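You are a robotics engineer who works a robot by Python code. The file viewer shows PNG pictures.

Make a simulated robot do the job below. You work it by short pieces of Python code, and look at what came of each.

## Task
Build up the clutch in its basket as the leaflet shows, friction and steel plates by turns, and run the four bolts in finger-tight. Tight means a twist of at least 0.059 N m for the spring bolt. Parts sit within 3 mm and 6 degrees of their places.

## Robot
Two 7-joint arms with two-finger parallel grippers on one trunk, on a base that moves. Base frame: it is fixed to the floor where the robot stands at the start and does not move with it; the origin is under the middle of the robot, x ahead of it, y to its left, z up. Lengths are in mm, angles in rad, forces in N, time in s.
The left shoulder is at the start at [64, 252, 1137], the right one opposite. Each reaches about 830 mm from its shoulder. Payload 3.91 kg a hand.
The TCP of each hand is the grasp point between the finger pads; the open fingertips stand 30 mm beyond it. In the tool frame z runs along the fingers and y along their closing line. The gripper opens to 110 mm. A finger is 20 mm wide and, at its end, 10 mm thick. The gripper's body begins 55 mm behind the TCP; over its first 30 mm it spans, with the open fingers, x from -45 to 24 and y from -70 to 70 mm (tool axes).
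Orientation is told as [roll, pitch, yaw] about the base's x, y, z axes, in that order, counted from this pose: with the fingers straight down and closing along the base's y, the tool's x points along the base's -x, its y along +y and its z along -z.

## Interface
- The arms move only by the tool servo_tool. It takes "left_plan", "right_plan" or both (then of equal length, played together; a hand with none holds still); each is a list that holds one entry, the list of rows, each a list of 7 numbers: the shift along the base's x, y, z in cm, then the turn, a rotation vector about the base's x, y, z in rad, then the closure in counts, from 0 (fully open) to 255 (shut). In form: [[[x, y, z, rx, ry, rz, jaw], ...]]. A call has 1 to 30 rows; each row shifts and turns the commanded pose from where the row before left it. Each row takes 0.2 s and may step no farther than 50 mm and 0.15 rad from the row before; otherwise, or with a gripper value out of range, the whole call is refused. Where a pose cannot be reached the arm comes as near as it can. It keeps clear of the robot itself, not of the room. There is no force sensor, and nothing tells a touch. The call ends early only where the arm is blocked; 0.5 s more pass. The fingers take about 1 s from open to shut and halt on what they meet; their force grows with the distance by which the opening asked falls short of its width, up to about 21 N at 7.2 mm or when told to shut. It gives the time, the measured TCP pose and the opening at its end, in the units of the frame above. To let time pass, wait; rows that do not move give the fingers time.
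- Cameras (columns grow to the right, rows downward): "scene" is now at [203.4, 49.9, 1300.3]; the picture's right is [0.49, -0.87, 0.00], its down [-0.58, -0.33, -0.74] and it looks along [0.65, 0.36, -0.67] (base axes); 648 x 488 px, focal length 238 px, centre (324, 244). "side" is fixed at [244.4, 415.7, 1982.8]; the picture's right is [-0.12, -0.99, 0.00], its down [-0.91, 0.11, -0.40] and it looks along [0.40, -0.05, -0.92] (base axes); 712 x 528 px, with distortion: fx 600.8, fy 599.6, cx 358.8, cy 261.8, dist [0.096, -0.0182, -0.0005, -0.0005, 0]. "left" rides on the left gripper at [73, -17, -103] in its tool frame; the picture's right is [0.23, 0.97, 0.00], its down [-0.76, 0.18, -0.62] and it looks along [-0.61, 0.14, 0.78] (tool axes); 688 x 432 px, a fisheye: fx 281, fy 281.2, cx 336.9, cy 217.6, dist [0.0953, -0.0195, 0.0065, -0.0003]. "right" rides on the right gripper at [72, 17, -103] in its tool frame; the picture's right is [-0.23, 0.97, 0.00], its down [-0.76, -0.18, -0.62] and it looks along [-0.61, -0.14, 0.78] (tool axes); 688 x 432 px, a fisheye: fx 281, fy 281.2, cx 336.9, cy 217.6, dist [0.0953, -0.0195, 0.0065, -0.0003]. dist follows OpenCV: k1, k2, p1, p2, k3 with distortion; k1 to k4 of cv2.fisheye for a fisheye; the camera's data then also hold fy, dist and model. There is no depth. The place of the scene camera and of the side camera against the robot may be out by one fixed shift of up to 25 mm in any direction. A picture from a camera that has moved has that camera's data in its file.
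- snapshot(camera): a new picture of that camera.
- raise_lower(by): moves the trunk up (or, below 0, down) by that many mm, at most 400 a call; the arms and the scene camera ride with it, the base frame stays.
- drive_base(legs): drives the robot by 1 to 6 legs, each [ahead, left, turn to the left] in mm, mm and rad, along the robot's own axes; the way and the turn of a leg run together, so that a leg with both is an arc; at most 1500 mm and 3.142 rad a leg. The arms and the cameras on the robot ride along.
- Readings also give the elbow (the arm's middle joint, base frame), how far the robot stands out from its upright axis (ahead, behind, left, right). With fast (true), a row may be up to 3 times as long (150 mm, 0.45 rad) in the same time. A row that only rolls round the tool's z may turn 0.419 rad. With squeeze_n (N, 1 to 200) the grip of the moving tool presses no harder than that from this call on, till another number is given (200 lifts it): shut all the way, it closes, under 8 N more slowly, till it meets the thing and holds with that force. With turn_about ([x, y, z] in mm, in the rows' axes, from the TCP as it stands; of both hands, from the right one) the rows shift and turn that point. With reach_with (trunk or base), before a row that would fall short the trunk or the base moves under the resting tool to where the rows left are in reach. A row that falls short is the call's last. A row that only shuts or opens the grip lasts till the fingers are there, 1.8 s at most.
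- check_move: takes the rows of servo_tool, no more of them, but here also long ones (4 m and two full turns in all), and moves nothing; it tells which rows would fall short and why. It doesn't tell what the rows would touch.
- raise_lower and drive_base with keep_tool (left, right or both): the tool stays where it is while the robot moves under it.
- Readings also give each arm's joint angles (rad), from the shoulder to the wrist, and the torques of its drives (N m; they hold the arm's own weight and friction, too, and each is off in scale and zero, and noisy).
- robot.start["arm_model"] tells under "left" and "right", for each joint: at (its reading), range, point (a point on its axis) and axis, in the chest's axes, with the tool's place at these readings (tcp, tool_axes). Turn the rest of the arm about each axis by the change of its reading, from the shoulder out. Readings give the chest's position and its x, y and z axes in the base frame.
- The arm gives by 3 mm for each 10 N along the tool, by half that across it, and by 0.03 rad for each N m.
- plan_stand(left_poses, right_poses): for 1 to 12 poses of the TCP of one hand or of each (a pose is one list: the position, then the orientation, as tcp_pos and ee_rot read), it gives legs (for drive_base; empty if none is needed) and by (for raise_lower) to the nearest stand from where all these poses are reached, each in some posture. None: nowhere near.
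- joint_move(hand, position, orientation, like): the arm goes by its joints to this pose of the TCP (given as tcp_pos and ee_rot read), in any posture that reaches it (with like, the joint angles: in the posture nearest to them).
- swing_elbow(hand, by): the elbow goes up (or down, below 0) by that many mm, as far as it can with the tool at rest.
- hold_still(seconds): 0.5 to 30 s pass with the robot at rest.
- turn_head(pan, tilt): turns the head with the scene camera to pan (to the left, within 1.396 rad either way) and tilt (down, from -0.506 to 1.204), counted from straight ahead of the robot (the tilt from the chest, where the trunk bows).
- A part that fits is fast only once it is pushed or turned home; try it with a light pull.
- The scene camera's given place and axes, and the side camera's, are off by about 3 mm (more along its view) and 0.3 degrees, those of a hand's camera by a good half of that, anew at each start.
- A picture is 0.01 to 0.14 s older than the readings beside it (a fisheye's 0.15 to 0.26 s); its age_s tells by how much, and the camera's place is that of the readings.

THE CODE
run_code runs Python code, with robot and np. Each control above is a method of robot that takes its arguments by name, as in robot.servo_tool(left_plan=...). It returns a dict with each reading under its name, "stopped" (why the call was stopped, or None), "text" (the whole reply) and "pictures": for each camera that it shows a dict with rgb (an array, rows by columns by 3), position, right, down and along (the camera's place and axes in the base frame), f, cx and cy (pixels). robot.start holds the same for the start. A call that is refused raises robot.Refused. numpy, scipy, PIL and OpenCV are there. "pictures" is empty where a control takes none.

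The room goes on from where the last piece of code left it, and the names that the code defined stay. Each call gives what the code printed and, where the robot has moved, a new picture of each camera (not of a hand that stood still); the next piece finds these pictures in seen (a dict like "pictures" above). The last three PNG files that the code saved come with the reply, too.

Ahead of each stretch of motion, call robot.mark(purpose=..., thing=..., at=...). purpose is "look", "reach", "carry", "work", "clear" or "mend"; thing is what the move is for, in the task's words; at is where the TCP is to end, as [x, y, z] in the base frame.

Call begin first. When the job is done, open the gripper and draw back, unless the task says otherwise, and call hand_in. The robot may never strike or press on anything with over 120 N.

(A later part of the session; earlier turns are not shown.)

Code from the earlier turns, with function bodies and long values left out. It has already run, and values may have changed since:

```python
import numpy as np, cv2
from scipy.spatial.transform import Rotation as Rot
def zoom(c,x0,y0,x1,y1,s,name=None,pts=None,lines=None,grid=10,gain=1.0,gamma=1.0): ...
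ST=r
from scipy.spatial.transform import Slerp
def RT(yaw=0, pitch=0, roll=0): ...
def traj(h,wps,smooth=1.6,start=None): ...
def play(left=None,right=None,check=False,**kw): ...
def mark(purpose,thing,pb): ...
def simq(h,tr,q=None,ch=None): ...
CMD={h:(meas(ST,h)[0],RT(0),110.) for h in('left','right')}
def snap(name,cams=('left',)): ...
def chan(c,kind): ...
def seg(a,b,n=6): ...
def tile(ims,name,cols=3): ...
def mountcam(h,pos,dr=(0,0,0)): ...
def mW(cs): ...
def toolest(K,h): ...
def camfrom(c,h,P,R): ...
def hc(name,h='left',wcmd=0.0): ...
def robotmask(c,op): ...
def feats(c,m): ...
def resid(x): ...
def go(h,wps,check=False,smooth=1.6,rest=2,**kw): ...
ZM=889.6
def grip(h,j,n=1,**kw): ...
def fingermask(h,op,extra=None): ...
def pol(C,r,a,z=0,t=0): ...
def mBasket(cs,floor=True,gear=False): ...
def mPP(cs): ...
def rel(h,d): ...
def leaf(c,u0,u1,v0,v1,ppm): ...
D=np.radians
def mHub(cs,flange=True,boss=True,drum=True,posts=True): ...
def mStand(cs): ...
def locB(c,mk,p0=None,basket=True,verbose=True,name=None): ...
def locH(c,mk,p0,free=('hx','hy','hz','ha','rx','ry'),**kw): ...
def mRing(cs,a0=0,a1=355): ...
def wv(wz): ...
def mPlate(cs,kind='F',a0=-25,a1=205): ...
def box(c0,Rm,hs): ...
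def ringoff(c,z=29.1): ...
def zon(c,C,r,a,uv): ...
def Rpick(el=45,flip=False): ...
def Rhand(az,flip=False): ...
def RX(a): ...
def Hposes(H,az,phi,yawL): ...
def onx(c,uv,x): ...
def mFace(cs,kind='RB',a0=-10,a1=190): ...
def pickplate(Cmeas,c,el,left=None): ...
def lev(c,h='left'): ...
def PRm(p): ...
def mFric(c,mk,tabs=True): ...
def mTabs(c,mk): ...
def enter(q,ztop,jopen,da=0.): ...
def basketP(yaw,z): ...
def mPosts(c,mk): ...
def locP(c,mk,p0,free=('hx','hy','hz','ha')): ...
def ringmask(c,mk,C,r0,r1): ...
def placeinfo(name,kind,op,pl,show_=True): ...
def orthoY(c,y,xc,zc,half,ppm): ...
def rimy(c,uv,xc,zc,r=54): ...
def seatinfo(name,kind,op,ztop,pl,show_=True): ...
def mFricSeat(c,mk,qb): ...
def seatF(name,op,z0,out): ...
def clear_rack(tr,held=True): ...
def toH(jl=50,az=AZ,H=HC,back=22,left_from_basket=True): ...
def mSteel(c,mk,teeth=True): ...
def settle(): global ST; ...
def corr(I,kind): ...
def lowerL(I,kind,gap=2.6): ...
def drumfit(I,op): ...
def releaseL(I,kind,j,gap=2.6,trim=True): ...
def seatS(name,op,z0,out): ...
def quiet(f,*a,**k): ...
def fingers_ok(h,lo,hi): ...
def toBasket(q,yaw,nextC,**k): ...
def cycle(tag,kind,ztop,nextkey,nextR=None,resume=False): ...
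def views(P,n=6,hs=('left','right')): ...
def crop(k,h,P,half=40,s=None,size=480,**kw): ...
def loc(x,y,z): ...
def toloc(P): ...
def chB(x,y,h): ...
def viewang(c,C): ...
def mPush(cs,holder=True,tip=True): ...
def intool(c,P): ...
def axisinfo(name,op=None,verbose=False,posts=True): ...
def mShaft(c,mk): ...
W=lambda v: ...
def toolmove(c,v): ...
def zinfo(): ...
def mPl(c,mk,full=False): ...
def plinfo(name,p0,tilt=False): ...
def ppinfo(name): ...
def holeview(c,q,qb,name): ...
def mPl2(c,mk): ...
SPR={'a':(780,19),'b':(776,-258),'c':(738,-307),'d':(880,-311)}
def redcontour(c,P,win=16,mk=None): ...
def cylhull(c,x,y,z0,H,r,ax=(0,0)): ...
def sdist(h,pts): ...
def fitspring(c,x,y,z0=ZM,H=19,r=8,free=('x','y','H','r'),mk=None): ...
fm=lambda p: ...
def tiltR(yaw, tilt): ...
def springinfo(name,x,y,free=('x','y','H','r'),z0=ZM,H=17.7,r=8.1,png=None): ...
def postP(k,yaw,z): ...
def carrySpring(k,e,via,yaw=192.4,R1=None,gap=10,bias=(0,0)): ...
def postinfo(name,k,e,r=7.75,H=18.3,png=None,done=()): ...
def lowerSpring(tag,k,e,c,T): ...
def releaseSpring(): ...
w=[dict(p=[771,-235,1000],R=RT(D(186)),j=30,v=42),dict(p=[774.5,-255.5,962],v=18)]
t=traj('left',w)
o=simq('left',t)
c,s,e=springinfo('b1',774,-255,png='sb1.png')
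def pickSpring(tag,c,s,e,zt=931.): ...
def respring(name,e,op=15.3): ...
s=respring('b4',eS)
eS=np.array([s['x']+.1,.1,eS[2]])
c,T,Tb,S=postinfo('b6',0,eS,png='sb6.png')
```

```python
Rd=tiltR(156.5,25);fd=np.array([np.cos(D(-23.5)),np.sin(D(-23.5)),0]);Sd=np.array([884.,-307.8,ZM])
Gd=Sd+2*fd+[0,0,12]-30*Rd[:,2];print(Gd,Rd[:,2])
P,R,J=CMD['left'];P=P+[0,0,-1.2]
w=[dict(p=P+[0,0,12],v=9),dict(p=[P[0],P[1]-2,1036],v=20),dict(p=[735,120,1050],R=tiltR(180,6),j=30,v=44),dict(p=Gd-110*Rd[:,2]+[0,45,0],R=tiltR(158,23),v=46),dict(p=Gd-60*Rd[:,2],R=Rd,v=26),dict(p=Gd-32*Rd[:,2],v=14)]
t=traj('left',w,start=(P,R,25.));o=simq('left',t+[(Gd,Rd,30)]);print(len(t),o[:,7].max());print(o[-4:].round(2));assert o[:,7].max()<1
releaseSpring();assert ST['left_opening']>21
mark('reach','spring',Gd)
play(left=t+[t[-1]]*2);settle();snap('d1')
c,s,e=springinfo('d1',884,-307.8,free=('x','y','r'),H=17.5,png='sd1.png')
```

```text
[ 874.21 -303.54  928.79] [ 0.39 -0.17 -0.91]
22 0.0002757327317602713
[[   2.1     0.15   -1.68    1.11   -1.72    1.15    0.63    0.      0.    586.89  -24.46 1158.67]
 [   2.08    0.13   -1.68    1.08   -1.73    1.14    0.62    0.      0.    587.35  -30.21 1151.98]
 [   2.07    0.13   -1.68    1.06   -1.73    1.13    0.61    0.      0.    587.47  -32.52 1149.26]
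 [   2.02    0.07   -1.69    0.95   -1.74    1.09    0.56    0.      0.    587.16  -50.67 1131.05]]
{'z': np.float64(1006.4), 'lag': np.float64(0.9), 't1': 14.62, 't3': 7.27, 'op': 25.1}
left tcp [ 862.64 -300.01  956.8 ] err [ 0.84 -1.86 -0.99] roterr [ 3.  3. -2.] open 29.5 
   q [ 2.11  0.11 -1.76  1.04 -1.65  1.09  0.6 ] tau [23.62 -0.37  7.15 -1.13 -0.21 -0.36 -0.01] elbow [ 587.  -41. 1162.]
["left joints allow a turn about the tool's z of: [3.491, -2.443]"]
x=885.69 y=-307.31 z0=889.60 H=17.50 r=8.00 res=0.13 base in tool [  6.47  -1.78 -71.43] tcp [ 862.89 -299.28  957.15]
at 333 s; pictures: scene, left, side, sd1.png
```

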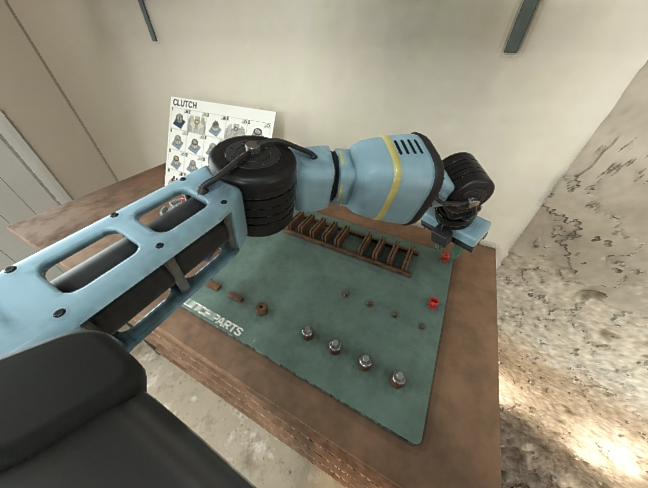

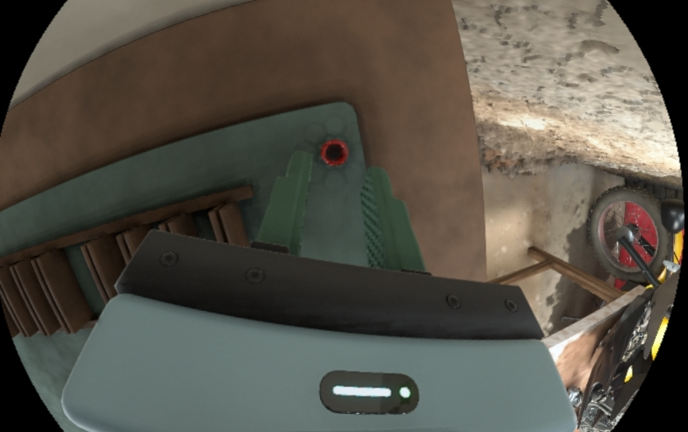

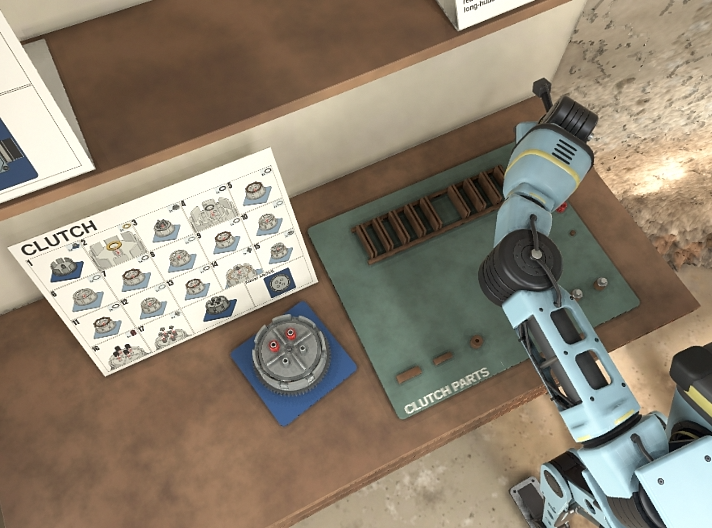

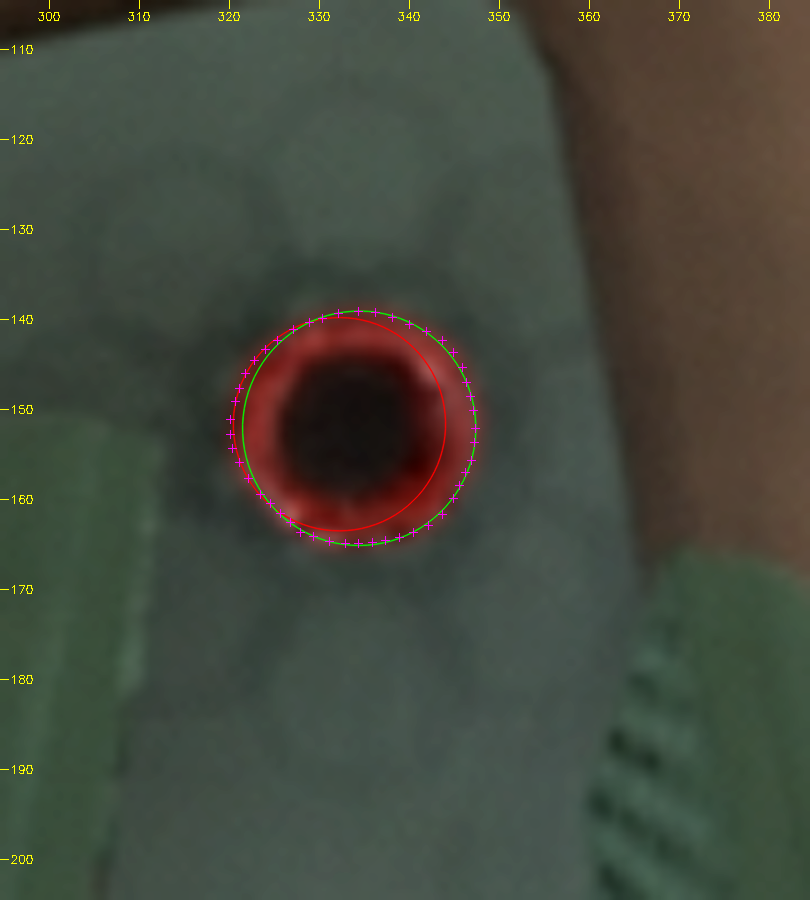

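```python
P,R,J=CMD['left'];Sd=np.array([s['x'],s['y'],ZM]);Gd=Sd+2*fd+[0,0,12]-30*Rd[:,2];Pn=P+Gd-c['tcp']
t=traj('left',[dict(p=Pn-14*Rd[:,2],v=11,j=25),dict(p=Pn,v=8)],1.2);quiet(play,left=t+[t[-1]]*3);print(zinfo());snap('d2')
c,s,e=springinfo('d2',s['x'],s['y'],free=('x','y'),H=17.5,r=8)
ey=intool(c,[s['x'],s['y'],ZM+14])[1];assert abs(ey)<2.2
if abs(ey)>.5:d=toolmove(c,(0,ey));quiet(play,left=[(Pn+d,R,25.),(Pn+d,R,25.),(Pn+d,R,0.)])
else:quiet(play,left=[(Pn,R,0.)])
settle();print(zinfo());fingers_ok('left',14.5,16.2);snap('d3')
c,s,e=springinfo('d3',s['x'],s['y'],free=('x','y'),H=17.5,r=8,png='sd3.png')
eS=np.array([e[0],.1,e[2]])
carrySpring(1,eS,[dict(p=[820,-230,1025],v=40),dict(p=[670,190,1060],R=tiltR(152,25),v=46)],yaw=152,R1=tiltR(152,25),bias=(0,0))
snap('d4');c,T,Tb,S=postinfo('d4',1,eS,H=17.5,r=8,png='sd4.png')
```

```text
{'z': np.float64(929.9), 'lag': np.float64(0.5), 't1': 24.2, 't3': 6.72, 'op': 25.2}
x=885.59 y=-307.04 z0=889.60 H=17.50 r=8.00 res=0.25 base in tool [  6.67   0.29 -41.22] tcp [ 875.44 -302.29  929.82]
{'z': np.float64(930.0), 'lag': np.float64(0.6), 't1': 24.02, 't3': 6.48, 'op': 15.6}
x=885.74 y=-306.84 z0=889.60 H=17.50 r=8.00 res=0.18 base in tool [  6.66   0.15 -41.33] tcp [ 875.48 -302.19  929.92]
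24 ik err 0.0 q2 0.07 1.59
{'z': np.float64(1032.7), 'lag': np.float64(-0.6), 't1': 8.87, 't3': 8.58, 'op': 15.6}
n 143 med|r| 0.15 x=682.68(0.03) y=311.15(0.04) zt=967.19(0.09) sa=12.86(0.06)
n 79 med|r| 0.22 hx=682.22(0.04) hy=311.12(0.04)
post-spring [ 0.72  0.59 -9.01] by basket [ 1.18  0.61 -9.01] in tool [ 10.17  -0.76 -49.64] [  9.81  -1.   -49.81]
at 342 s; pictures: scene, left, side, sd3.png, sd4.png
```

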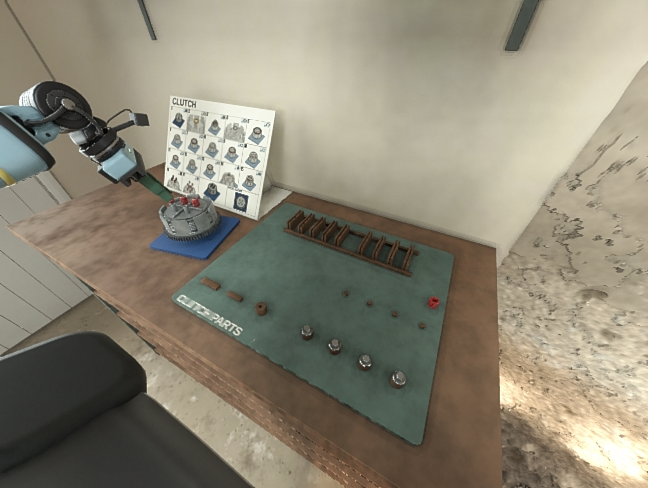

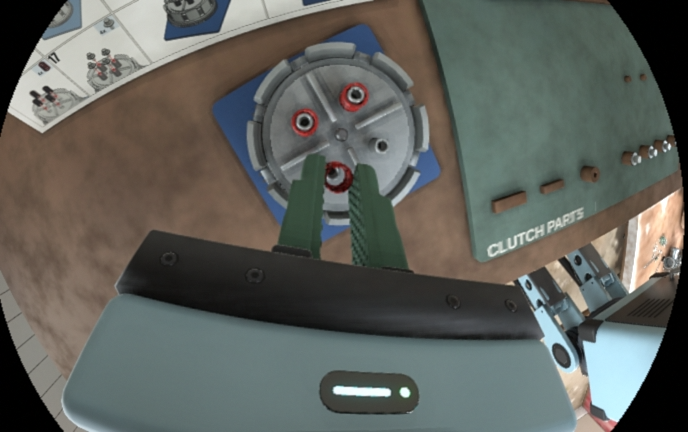

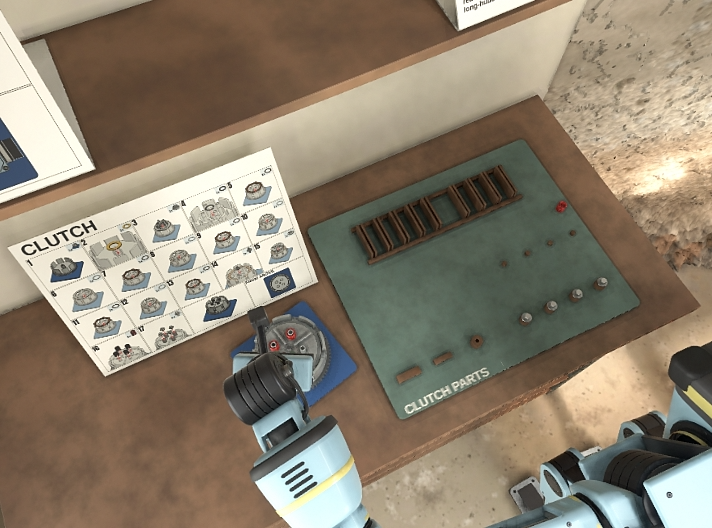

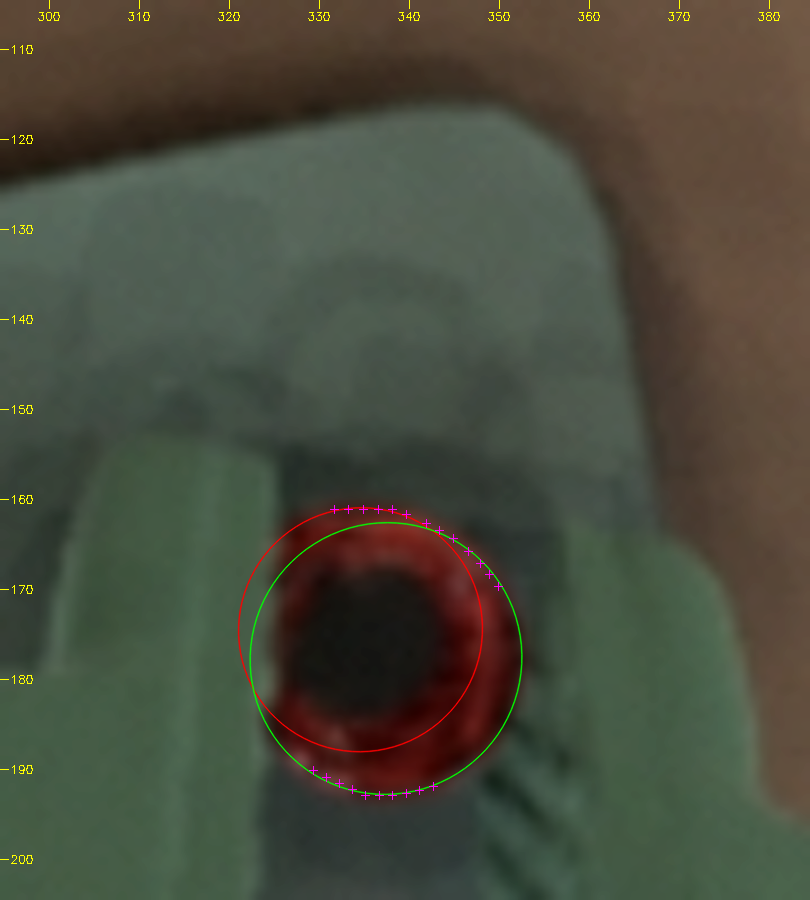

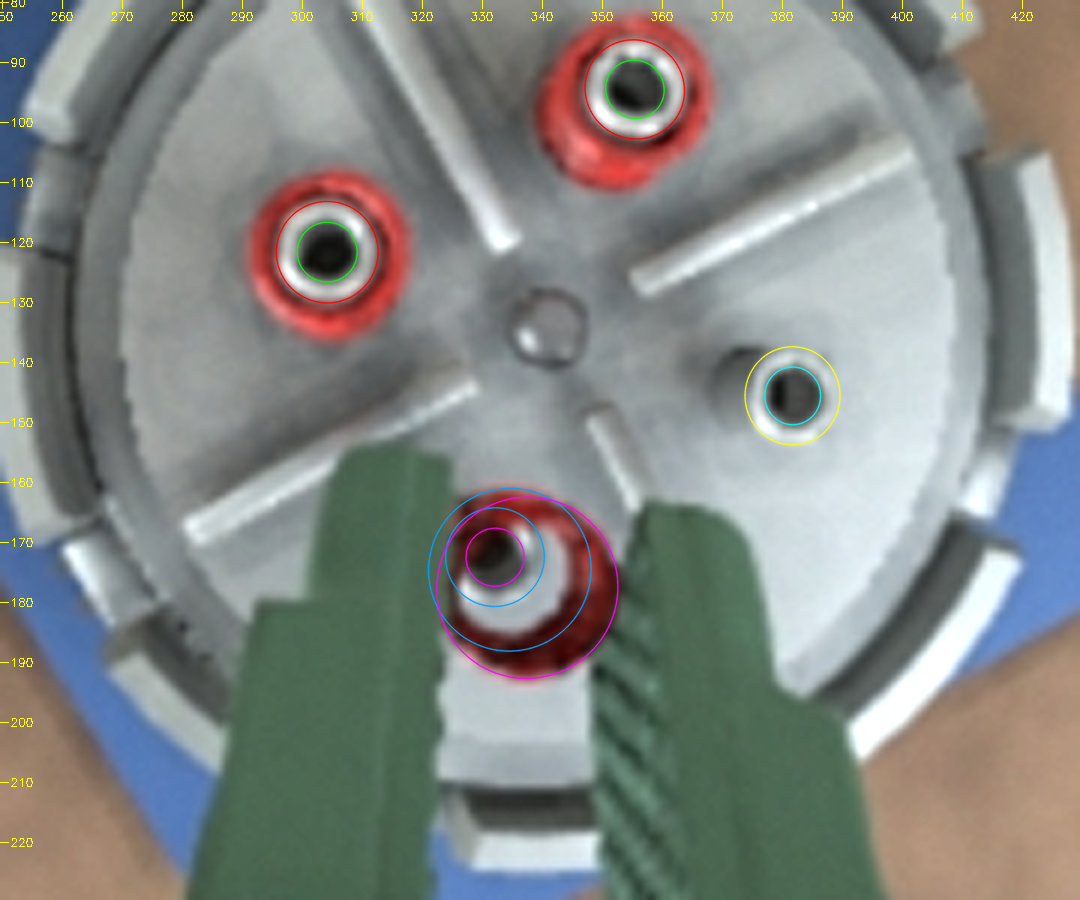

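```python
print(ST['left_joint angles'],ST['left_elbow'])
lowerSpring('d5',1,eS,c,T);settle();snap('d6');c,T,Tb,S=postinfo('d6',1,eS,H=17.5,r=8,png='sd6.png');print(ST['left_joint angles'],ST['left_elbow'])
```

```text
[2.288, 1.593, -1.614, 1.433, -1.351, 1.419, -0.618] [172.5, 368.2, 1145.3]
{'z': np.float64(1026.3), 'lag': np.float64(-0.5), 't1': 8.42, 't3': 8.56, 'op': 15.6}
n 141 med|r| 0.16 x=682.21(0.04) y=311.47(0.04) zt=967.32(0.08) sa=12.92(0.07)
n 79 med|r| 0.21 hx=681.87(0.03) hy=311.48(0.04)
post-spring [-0.21 -0.86 -2.4 ] by basket [ 0.13 -0.87 -2.4 ] in tool [  7.48   0.95 -43.6 ] [  7.21   0.8  -43.73]
{'z': np.float64(1020.9), 'lag': np.float64(0.5), 't1': 8.64, 't3': 8.78, 'op': 15.6}
{'z': np.float64(1006.0), 'lag': np.float64(-0.4), 't1': 8.19, 't3': 8.52, 'op': 15.6}
n 133 med|r| 0.11 x=682.15(0.03) y=310.76(0.03) zt=966.87(0.06) sa=12.83(0.06)
n 78 med|r| 0.26 hx=681.81(0.03) hy=310.72(0.03)
post-spring [ 0.02  0.13 17.81] by basket [ 0.36  0.18 17.81] in tool [ -0.86  -0.01 -25.19] [ -1.11  -0.21 -25.31]
[2.236, 1.604, -1.642, 1.443, -1.335, 1.34, -0.637] [170.5, 371.3, 1140.3]
at 346 s; pictures: scene, left, side, sd6.png
```

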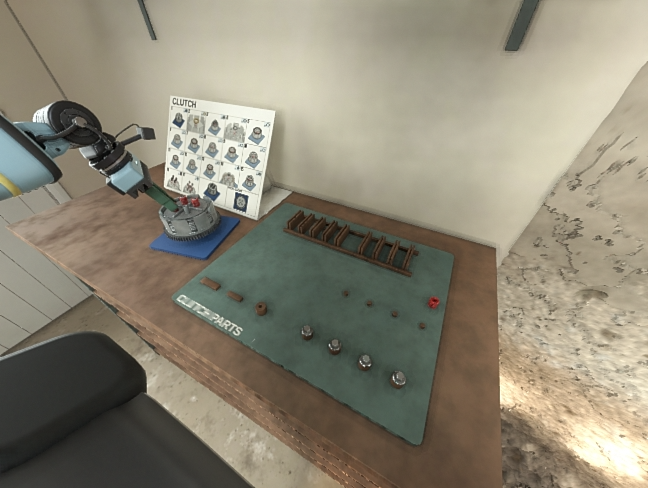

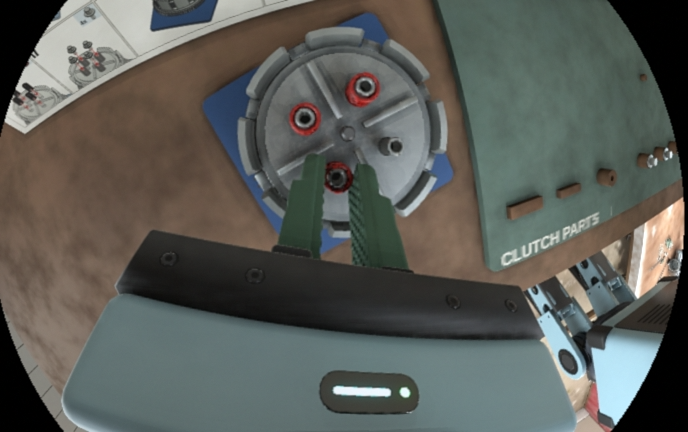

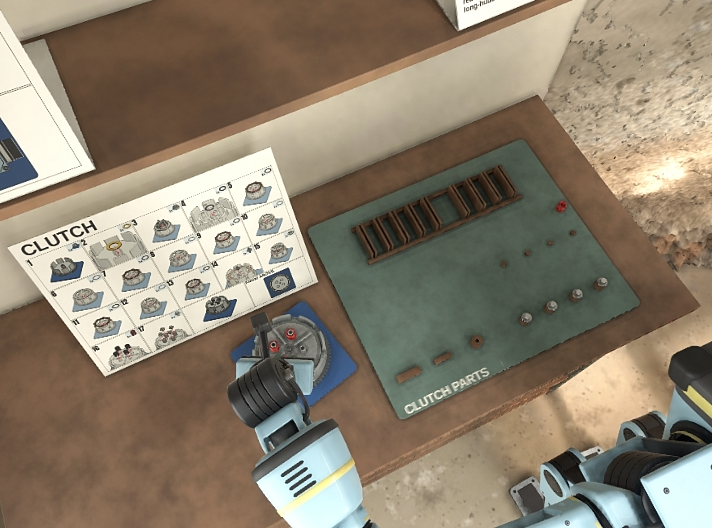

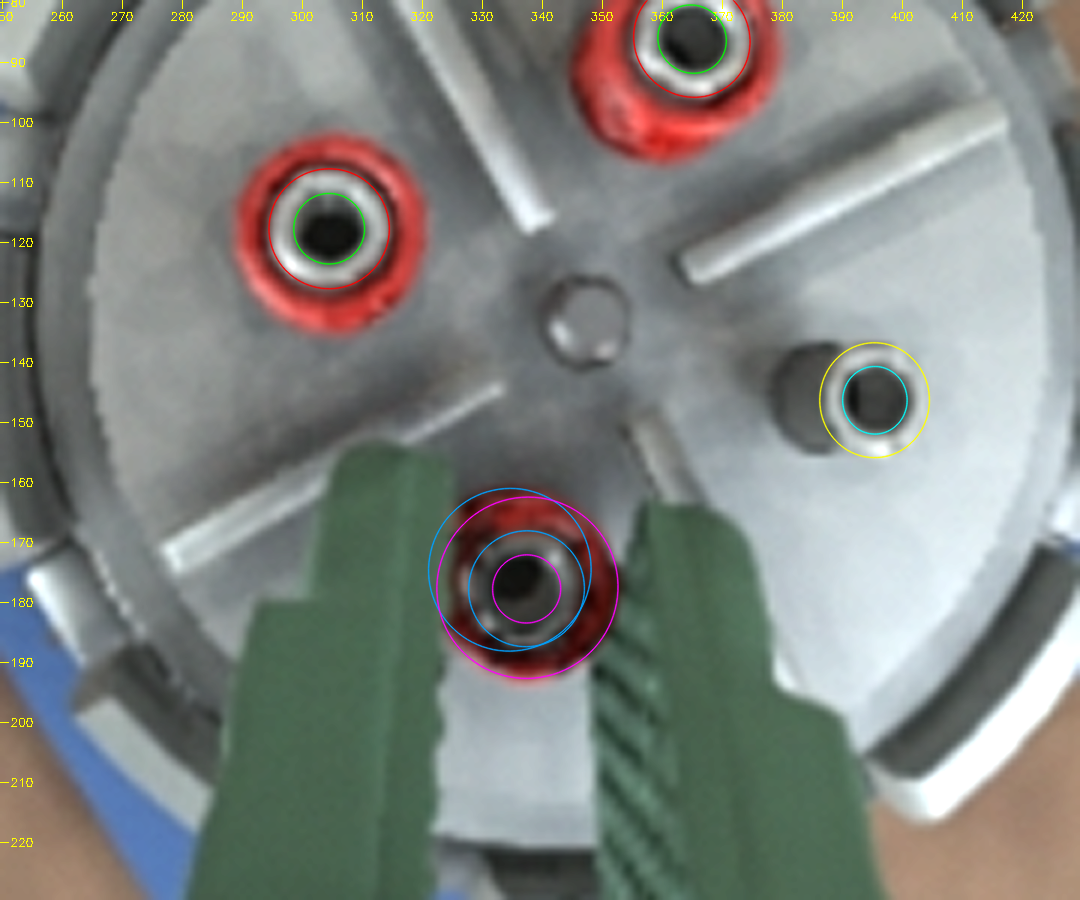

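```python
releaseSpring();assert ST['left_opening']>21
P,R,J=CMD['left']
w=[dict(p=P+[0,0,12],v=9),dict(p=[P[0],P[1]-2,1038],v=20),dict(p=[690,60,1050],R=tiltR(185,10),j=30,v=46),dict(p=[733,-283,1000],R=RT(D(215)),v=46),dict(p=[735.5,-302,962],v=18)]
t=traj('left',w);o=simq('left',t);print(len(t),o[:,7].max(),o[:,1].min());assert o[:,7].max()<1
mark('reach','spring',[736.5,-303,931])
play(left=t+[t[-1]]*2);settle();snap('c1')
c,s,e=springinfo('c1',736.5,-303,png='sc1.png')
```

```text
{'z': np.float64(1005.5), 'lag': np.float64(0.3), 't1': 7.66, 't3': 8.73, 'op': 24.2}
20 0.00017792407721672554 0.12912354177976845
left tcp [ 736.01 -302.42  962.2 ] err [ 0.51 -0.42  0.2 ] roterr [ 5. -3. -0.] open 29.7 
   q [ 2.12  0.12 -1.67  1.27 -1.47  1.51  1.77] tau [21.85  0.47  7.58 -0.31  0.01  0.06 -0.06] elbow [ 585.  -33. 1166.]
["left joints allow a turn about the tool's z of: [4.712, -1.222]"]
x=736.18 y=-303.23 z0=889.60 H=17.43 r=7.99 res=0.10 base in tool [  0.21   0.56 -72.76] tcp [ 735.81 -302.76  962.36]
at 352 s; pictures: scene, left, side, sc1.png
```

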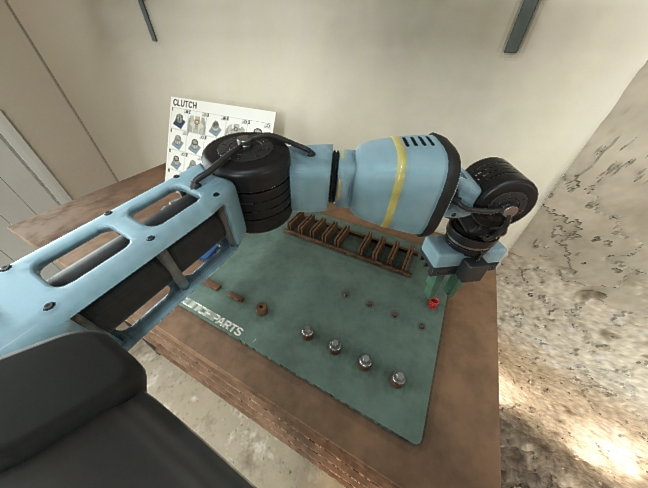

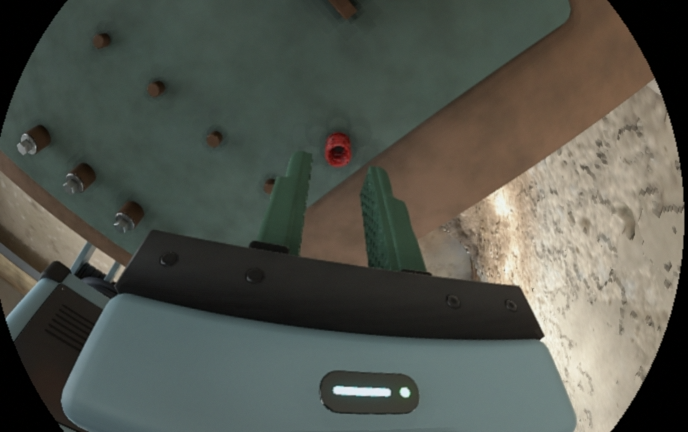

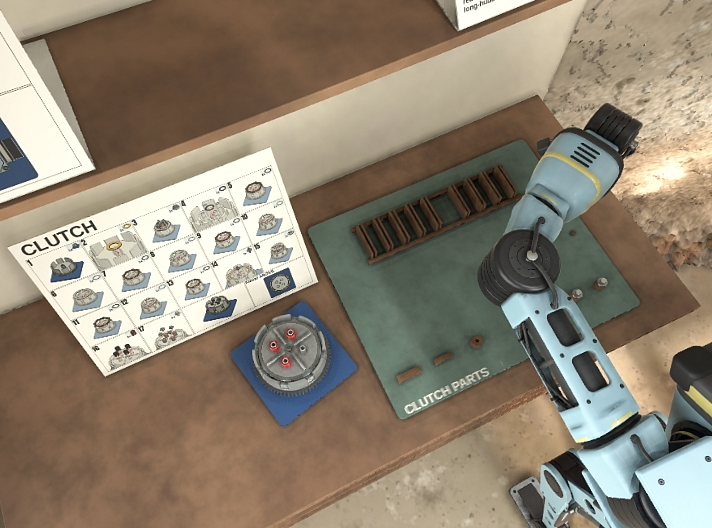

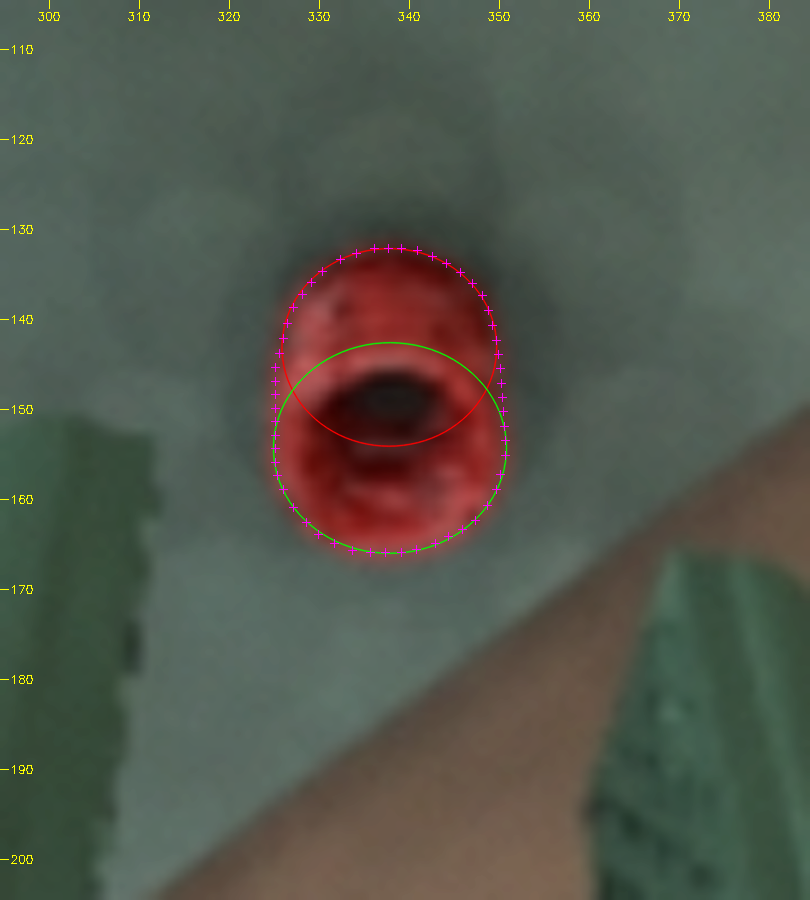

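```python
eS=pickSpring('c',c,s,e);s=respring('c3',eS);print(eS)
carrySpring(2,eS,[dict(p=[720,-200,1035],R=RT(D(220)),v=44),dict(p=[678,160,1060],R=RT(D(236)),v=46)],yaw=237.4,bias=(0,0))
snap('c4');s2=respring('c4',eS);eS=np.array([(s['x']+s2['x'])/2+.1,.1,eS[2]]);assert abs(s['x']-s2['x'])<.8
c,T,Tb,S=postinfo('c4',2,eS,png='sc4.png');assert np.hypot(*(T-S)[:2])<3 and np.linalg.norm(T-Tb)<1
lowerSpring('c5',2,eS,c,T);settle();snap('c6');c,T,Tb,S=postinfo('c6',2,eS,png='sc6.png')
```

```text
{'z': np.float64(930.5), 'lag': np.float64(-0.1), 't1': 22.31, 't3': 7.73, 'op': 24.4}
x=736.15 y=-303.58 z0=889.60 H=17.32 r=7.86 res=0.15 base in tool [ -1.03   0.26 -40.66] tcp [ 735.06 -304.06  930.25]
{'z': np.float64(930.5), 'lag': np.float64(-0.1), 't1': 22.18, 't3': 8.08, 'op': 15.4}
x=736.13 y=-303.52 z0=889.60 H=16.55 r=7.86 res=0.15 base in tool [ -1.02   0.11 -40.66] tcp [ 735.12 -304.08  930.25]
spring in hand x=-1.29 y=0.18 z0=-40.66 H=17.30 r=7.75 res=0.25
[ -0.62   0.1  -40.66]
21 ik err 0.0 q2 0.12 1.34
{'z': np.float64(1033.8), 'lag': np.float64(0.1), 't1': 12.5, 't3': 8.24, 'op': 15.4}
spring in hand x=-1.06 y=-0.18 z0=-40.66 H=17.30 r=7.75 res=0.26
n 114 med|r| 0.15 x=681.31(0.03) y=309.86(0.03) zt=967.07(0.08) sa=12.47(0.07)
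n 84 med|r| 0.26 hx=681.25(0.03) hy=310.25(0.03)
post-spring [ 0.52  0.45 -9.08] by basket [ 0.59  0.06 -9.08] in tool [ -1.74   0.31 -49.74] [ -1.45   0.57 -49.74]
{'z': np.float64(1027.4), 'lag': np.float64(0.3), 't1': 13.07, 't3': 7.99, 'op': 15.4}
n 114 med|r| 0.13 x=681.99(0.03) y=309.12(0.03) zt=967.55(0.07) sa=12.44(0.07)
n 84 med|r| 0.29 hx=682.05(0.03) hy=309.46(0.03)
post-spring [-0.54 -0.09 -2.6 ] by basket [-0.6  -0.43 -2.6 ] in tool [ -0.71  -0.3  -43.26] [ -0.39  -0.16 -43.26]
{'z': np.float64(1021.1), 'lag': np.float64(0.6), 't1': 13.08, 't3': 8.28, 'op': 15.4}
{'z': np.float64(1007.7), 'lag': np.float64(1.2), 't1': 11.21, 't3': 7.34, 'op': 15.4}
n 113 med|r| 0.10 x=681.84(0.03) y=309.23(0.03) zt=968.09(0.06) sa=12.49(0.07)
n 82 med|r| 0.26 hx=681.76(0.03) hy=309.55(0.03)
post-spring [ 0.3  -0.04 17.64] by basket [ 0.38 -0.35 17.64] in tool [ -1.19   0.39 -23.02] [ -0.97   0.63 -23.02]
at 366 s; pictures: scene, left, side, sc4.png, sc6.png
```

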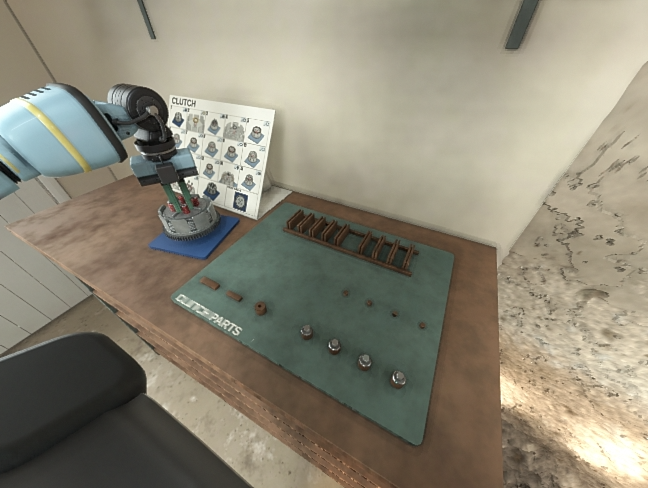

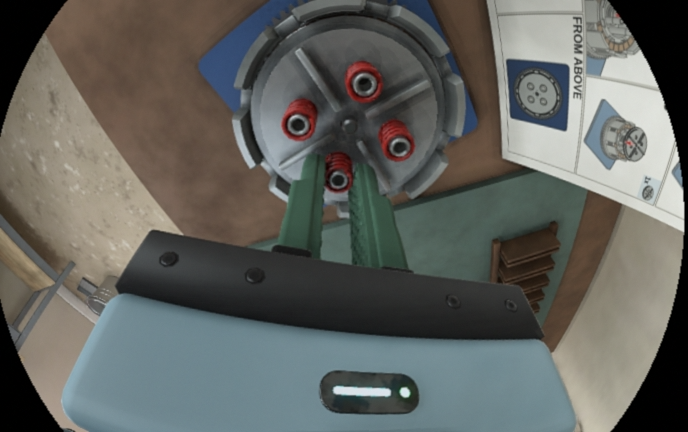

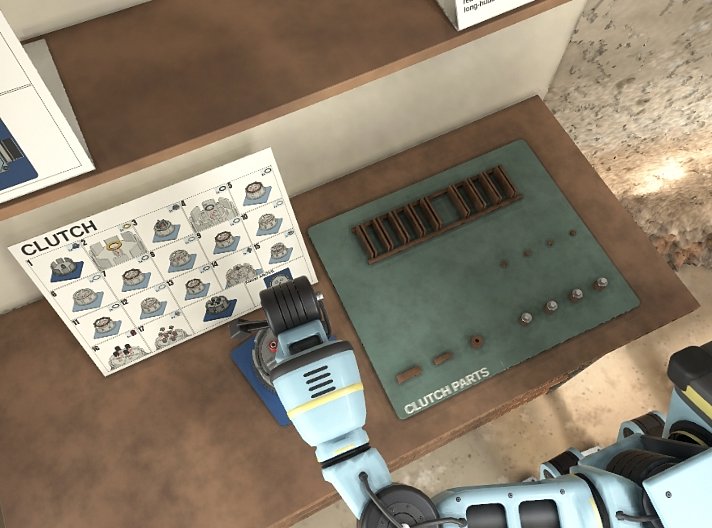

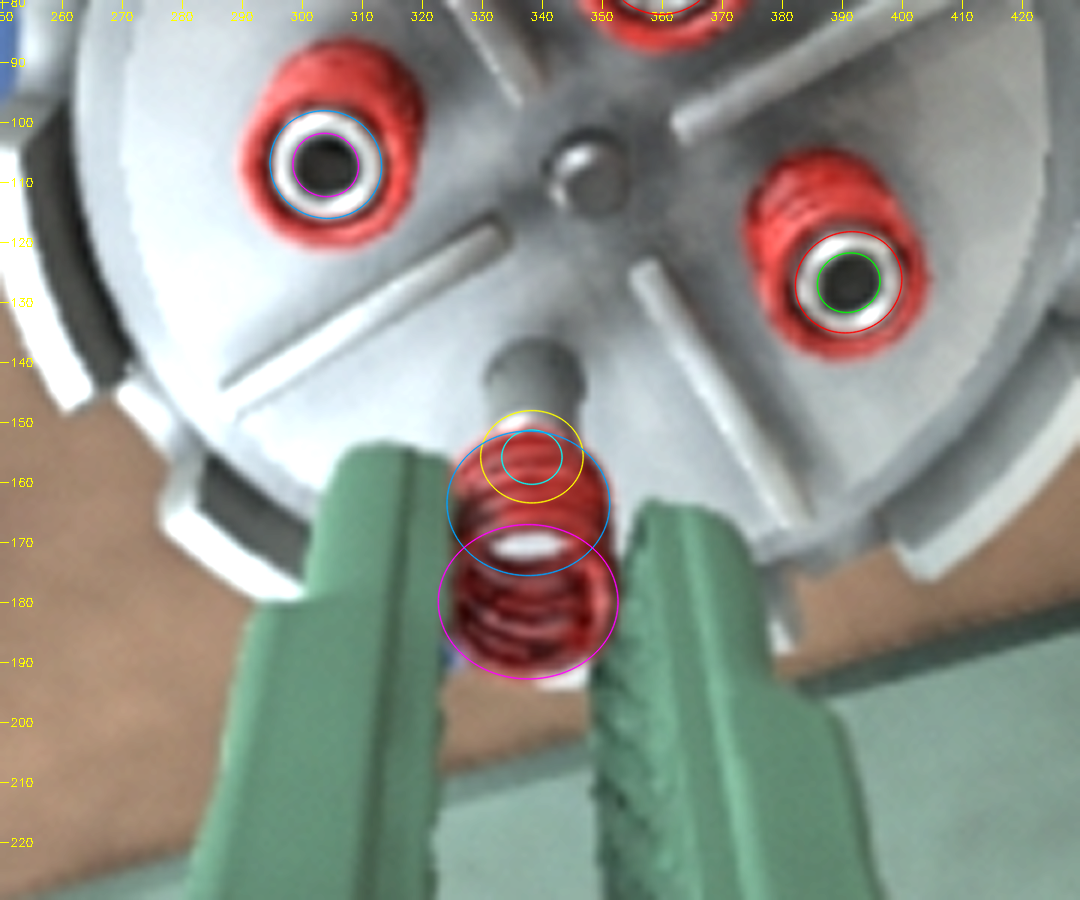

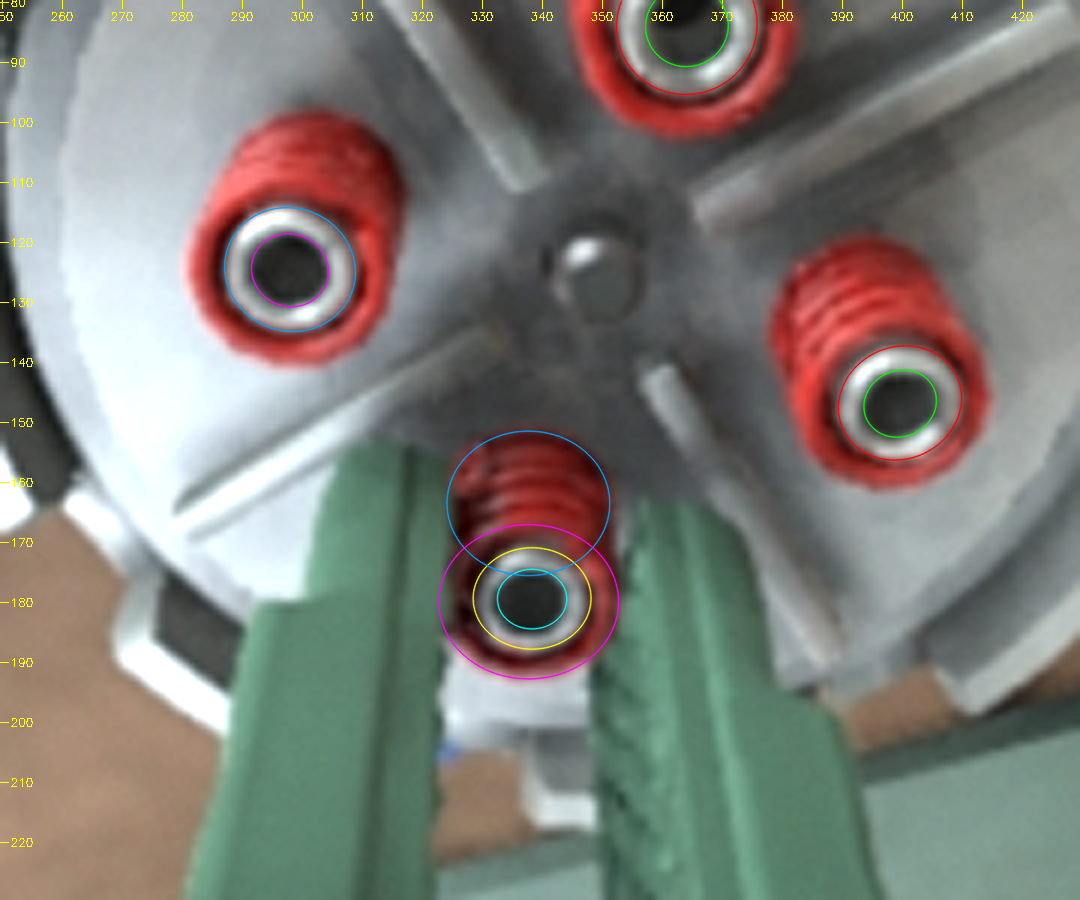

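```python
ims=[]
c=hc('d6');ims.append(cv2.rotate(zoom(c,0,0,230,140,6,gain=1.2,grid=1000),cv2.ROTATE_180) if False else zoom(c,0,0,230,140,6,gain=1.2))
tile(ims,'leaf17.png',cols=1)
BO=[(565,-112),(565,-167),(565,-222),(565,-278)]
ims=[crop(k,h,(565,y,908),24,size=440,gain=1.5) for k,h in(('c2','left'),('h2','left'),('f5e','right')) for x,y in BO]
tile(ims,'bolts0.png',cols=4)
```

```text
at 366 s; pictures: leaf17.png, bolts0.png
```

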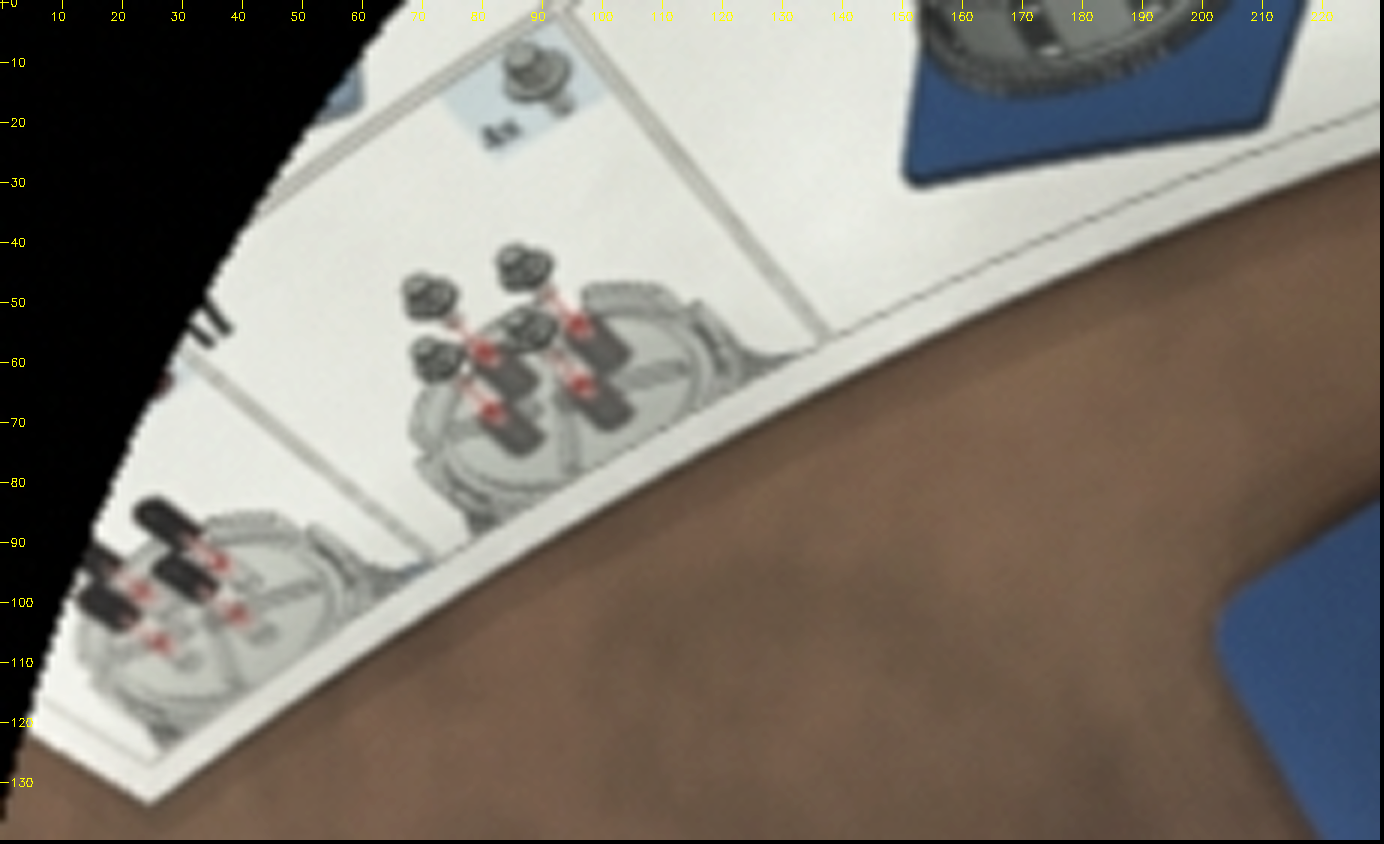

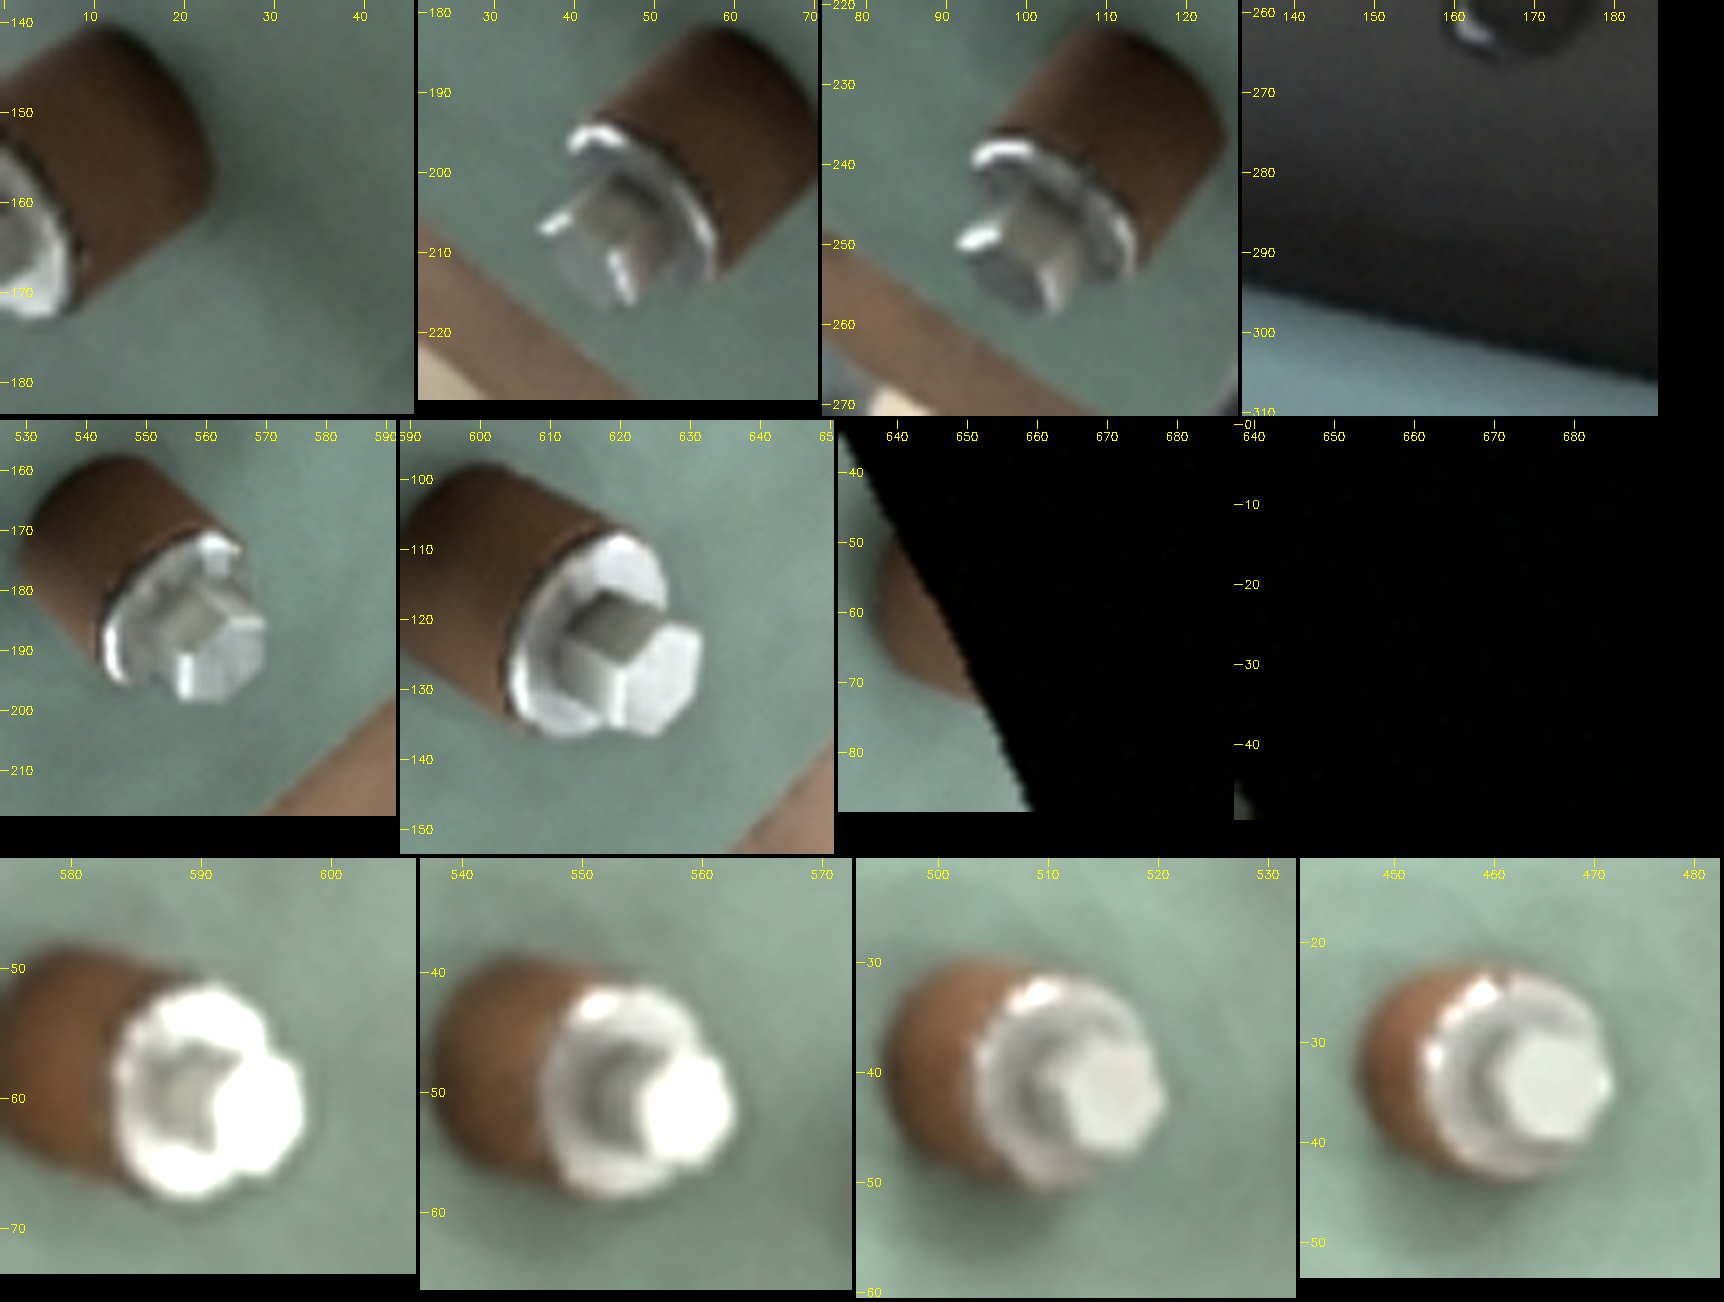

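```python
P,R,J=CMD['left'];mark('clear','spring',P+[0,0,30])
quiet(play,left=[(P,R,25.),(P,R,25.)]);print(zinfo());assert ST['left_opening']>21
def toBolt(i,yaw=210,lift=1040):
    P,R,J=CMD['left'];x,y=BO[i]
    w=[dict(p=P+[0,0,12],v=9),dict(p=[P[0],P[1]-2,lift],v=20),dict(p=[610,110,1045],j=22,v=46),dict(p=[x+2,y+18,1002],R=RT(D(yaw)),v=46),dict(p=[x,y,966],v=18)]
    w[2]['R']=Slerp([0,1],Rot.from_matrix([R,RT(D(yaw))]))(.55).as_matrix()
    t=traj('left',w);o=simq('left',t);print(len(t),'ik',o[:,7].max().round(2),'q4',o[:,3].max().round(2),'q7',o[:,6].min().round(2),o[:,6].max().round(2));assert o[:,7].max()<1
    mark('reach','bolt',[x,y,940]);quiet(play,left=t+[t[-1]]*2);settle();print(zinfo(),ST['left_joint angles'])
toBolt(0);snap('g1',('left','scene','side'))
c=hc('g1');zoom(c,305,115,375,180,14,'g1.png',gain=1.2)
```

```text
{'z': np.float64(1007.3), 'lag': np.float64(0.8), 't1': 12.94, 't3': 8.0, 'op': 25.5}
15 ik 0.0 q4 2.29 q7 1.07 1.98
{'z': np.float64(965.4), 'lag': np.float64(-0.6), 't1': 14.58, 't3': 7.44, 'op': 22.6} [2.203, 0.85, -1.695, 2.288, -1.489, 1.501, 1.977]
at 371 s; pictures: scene, left, side, g1.png
```

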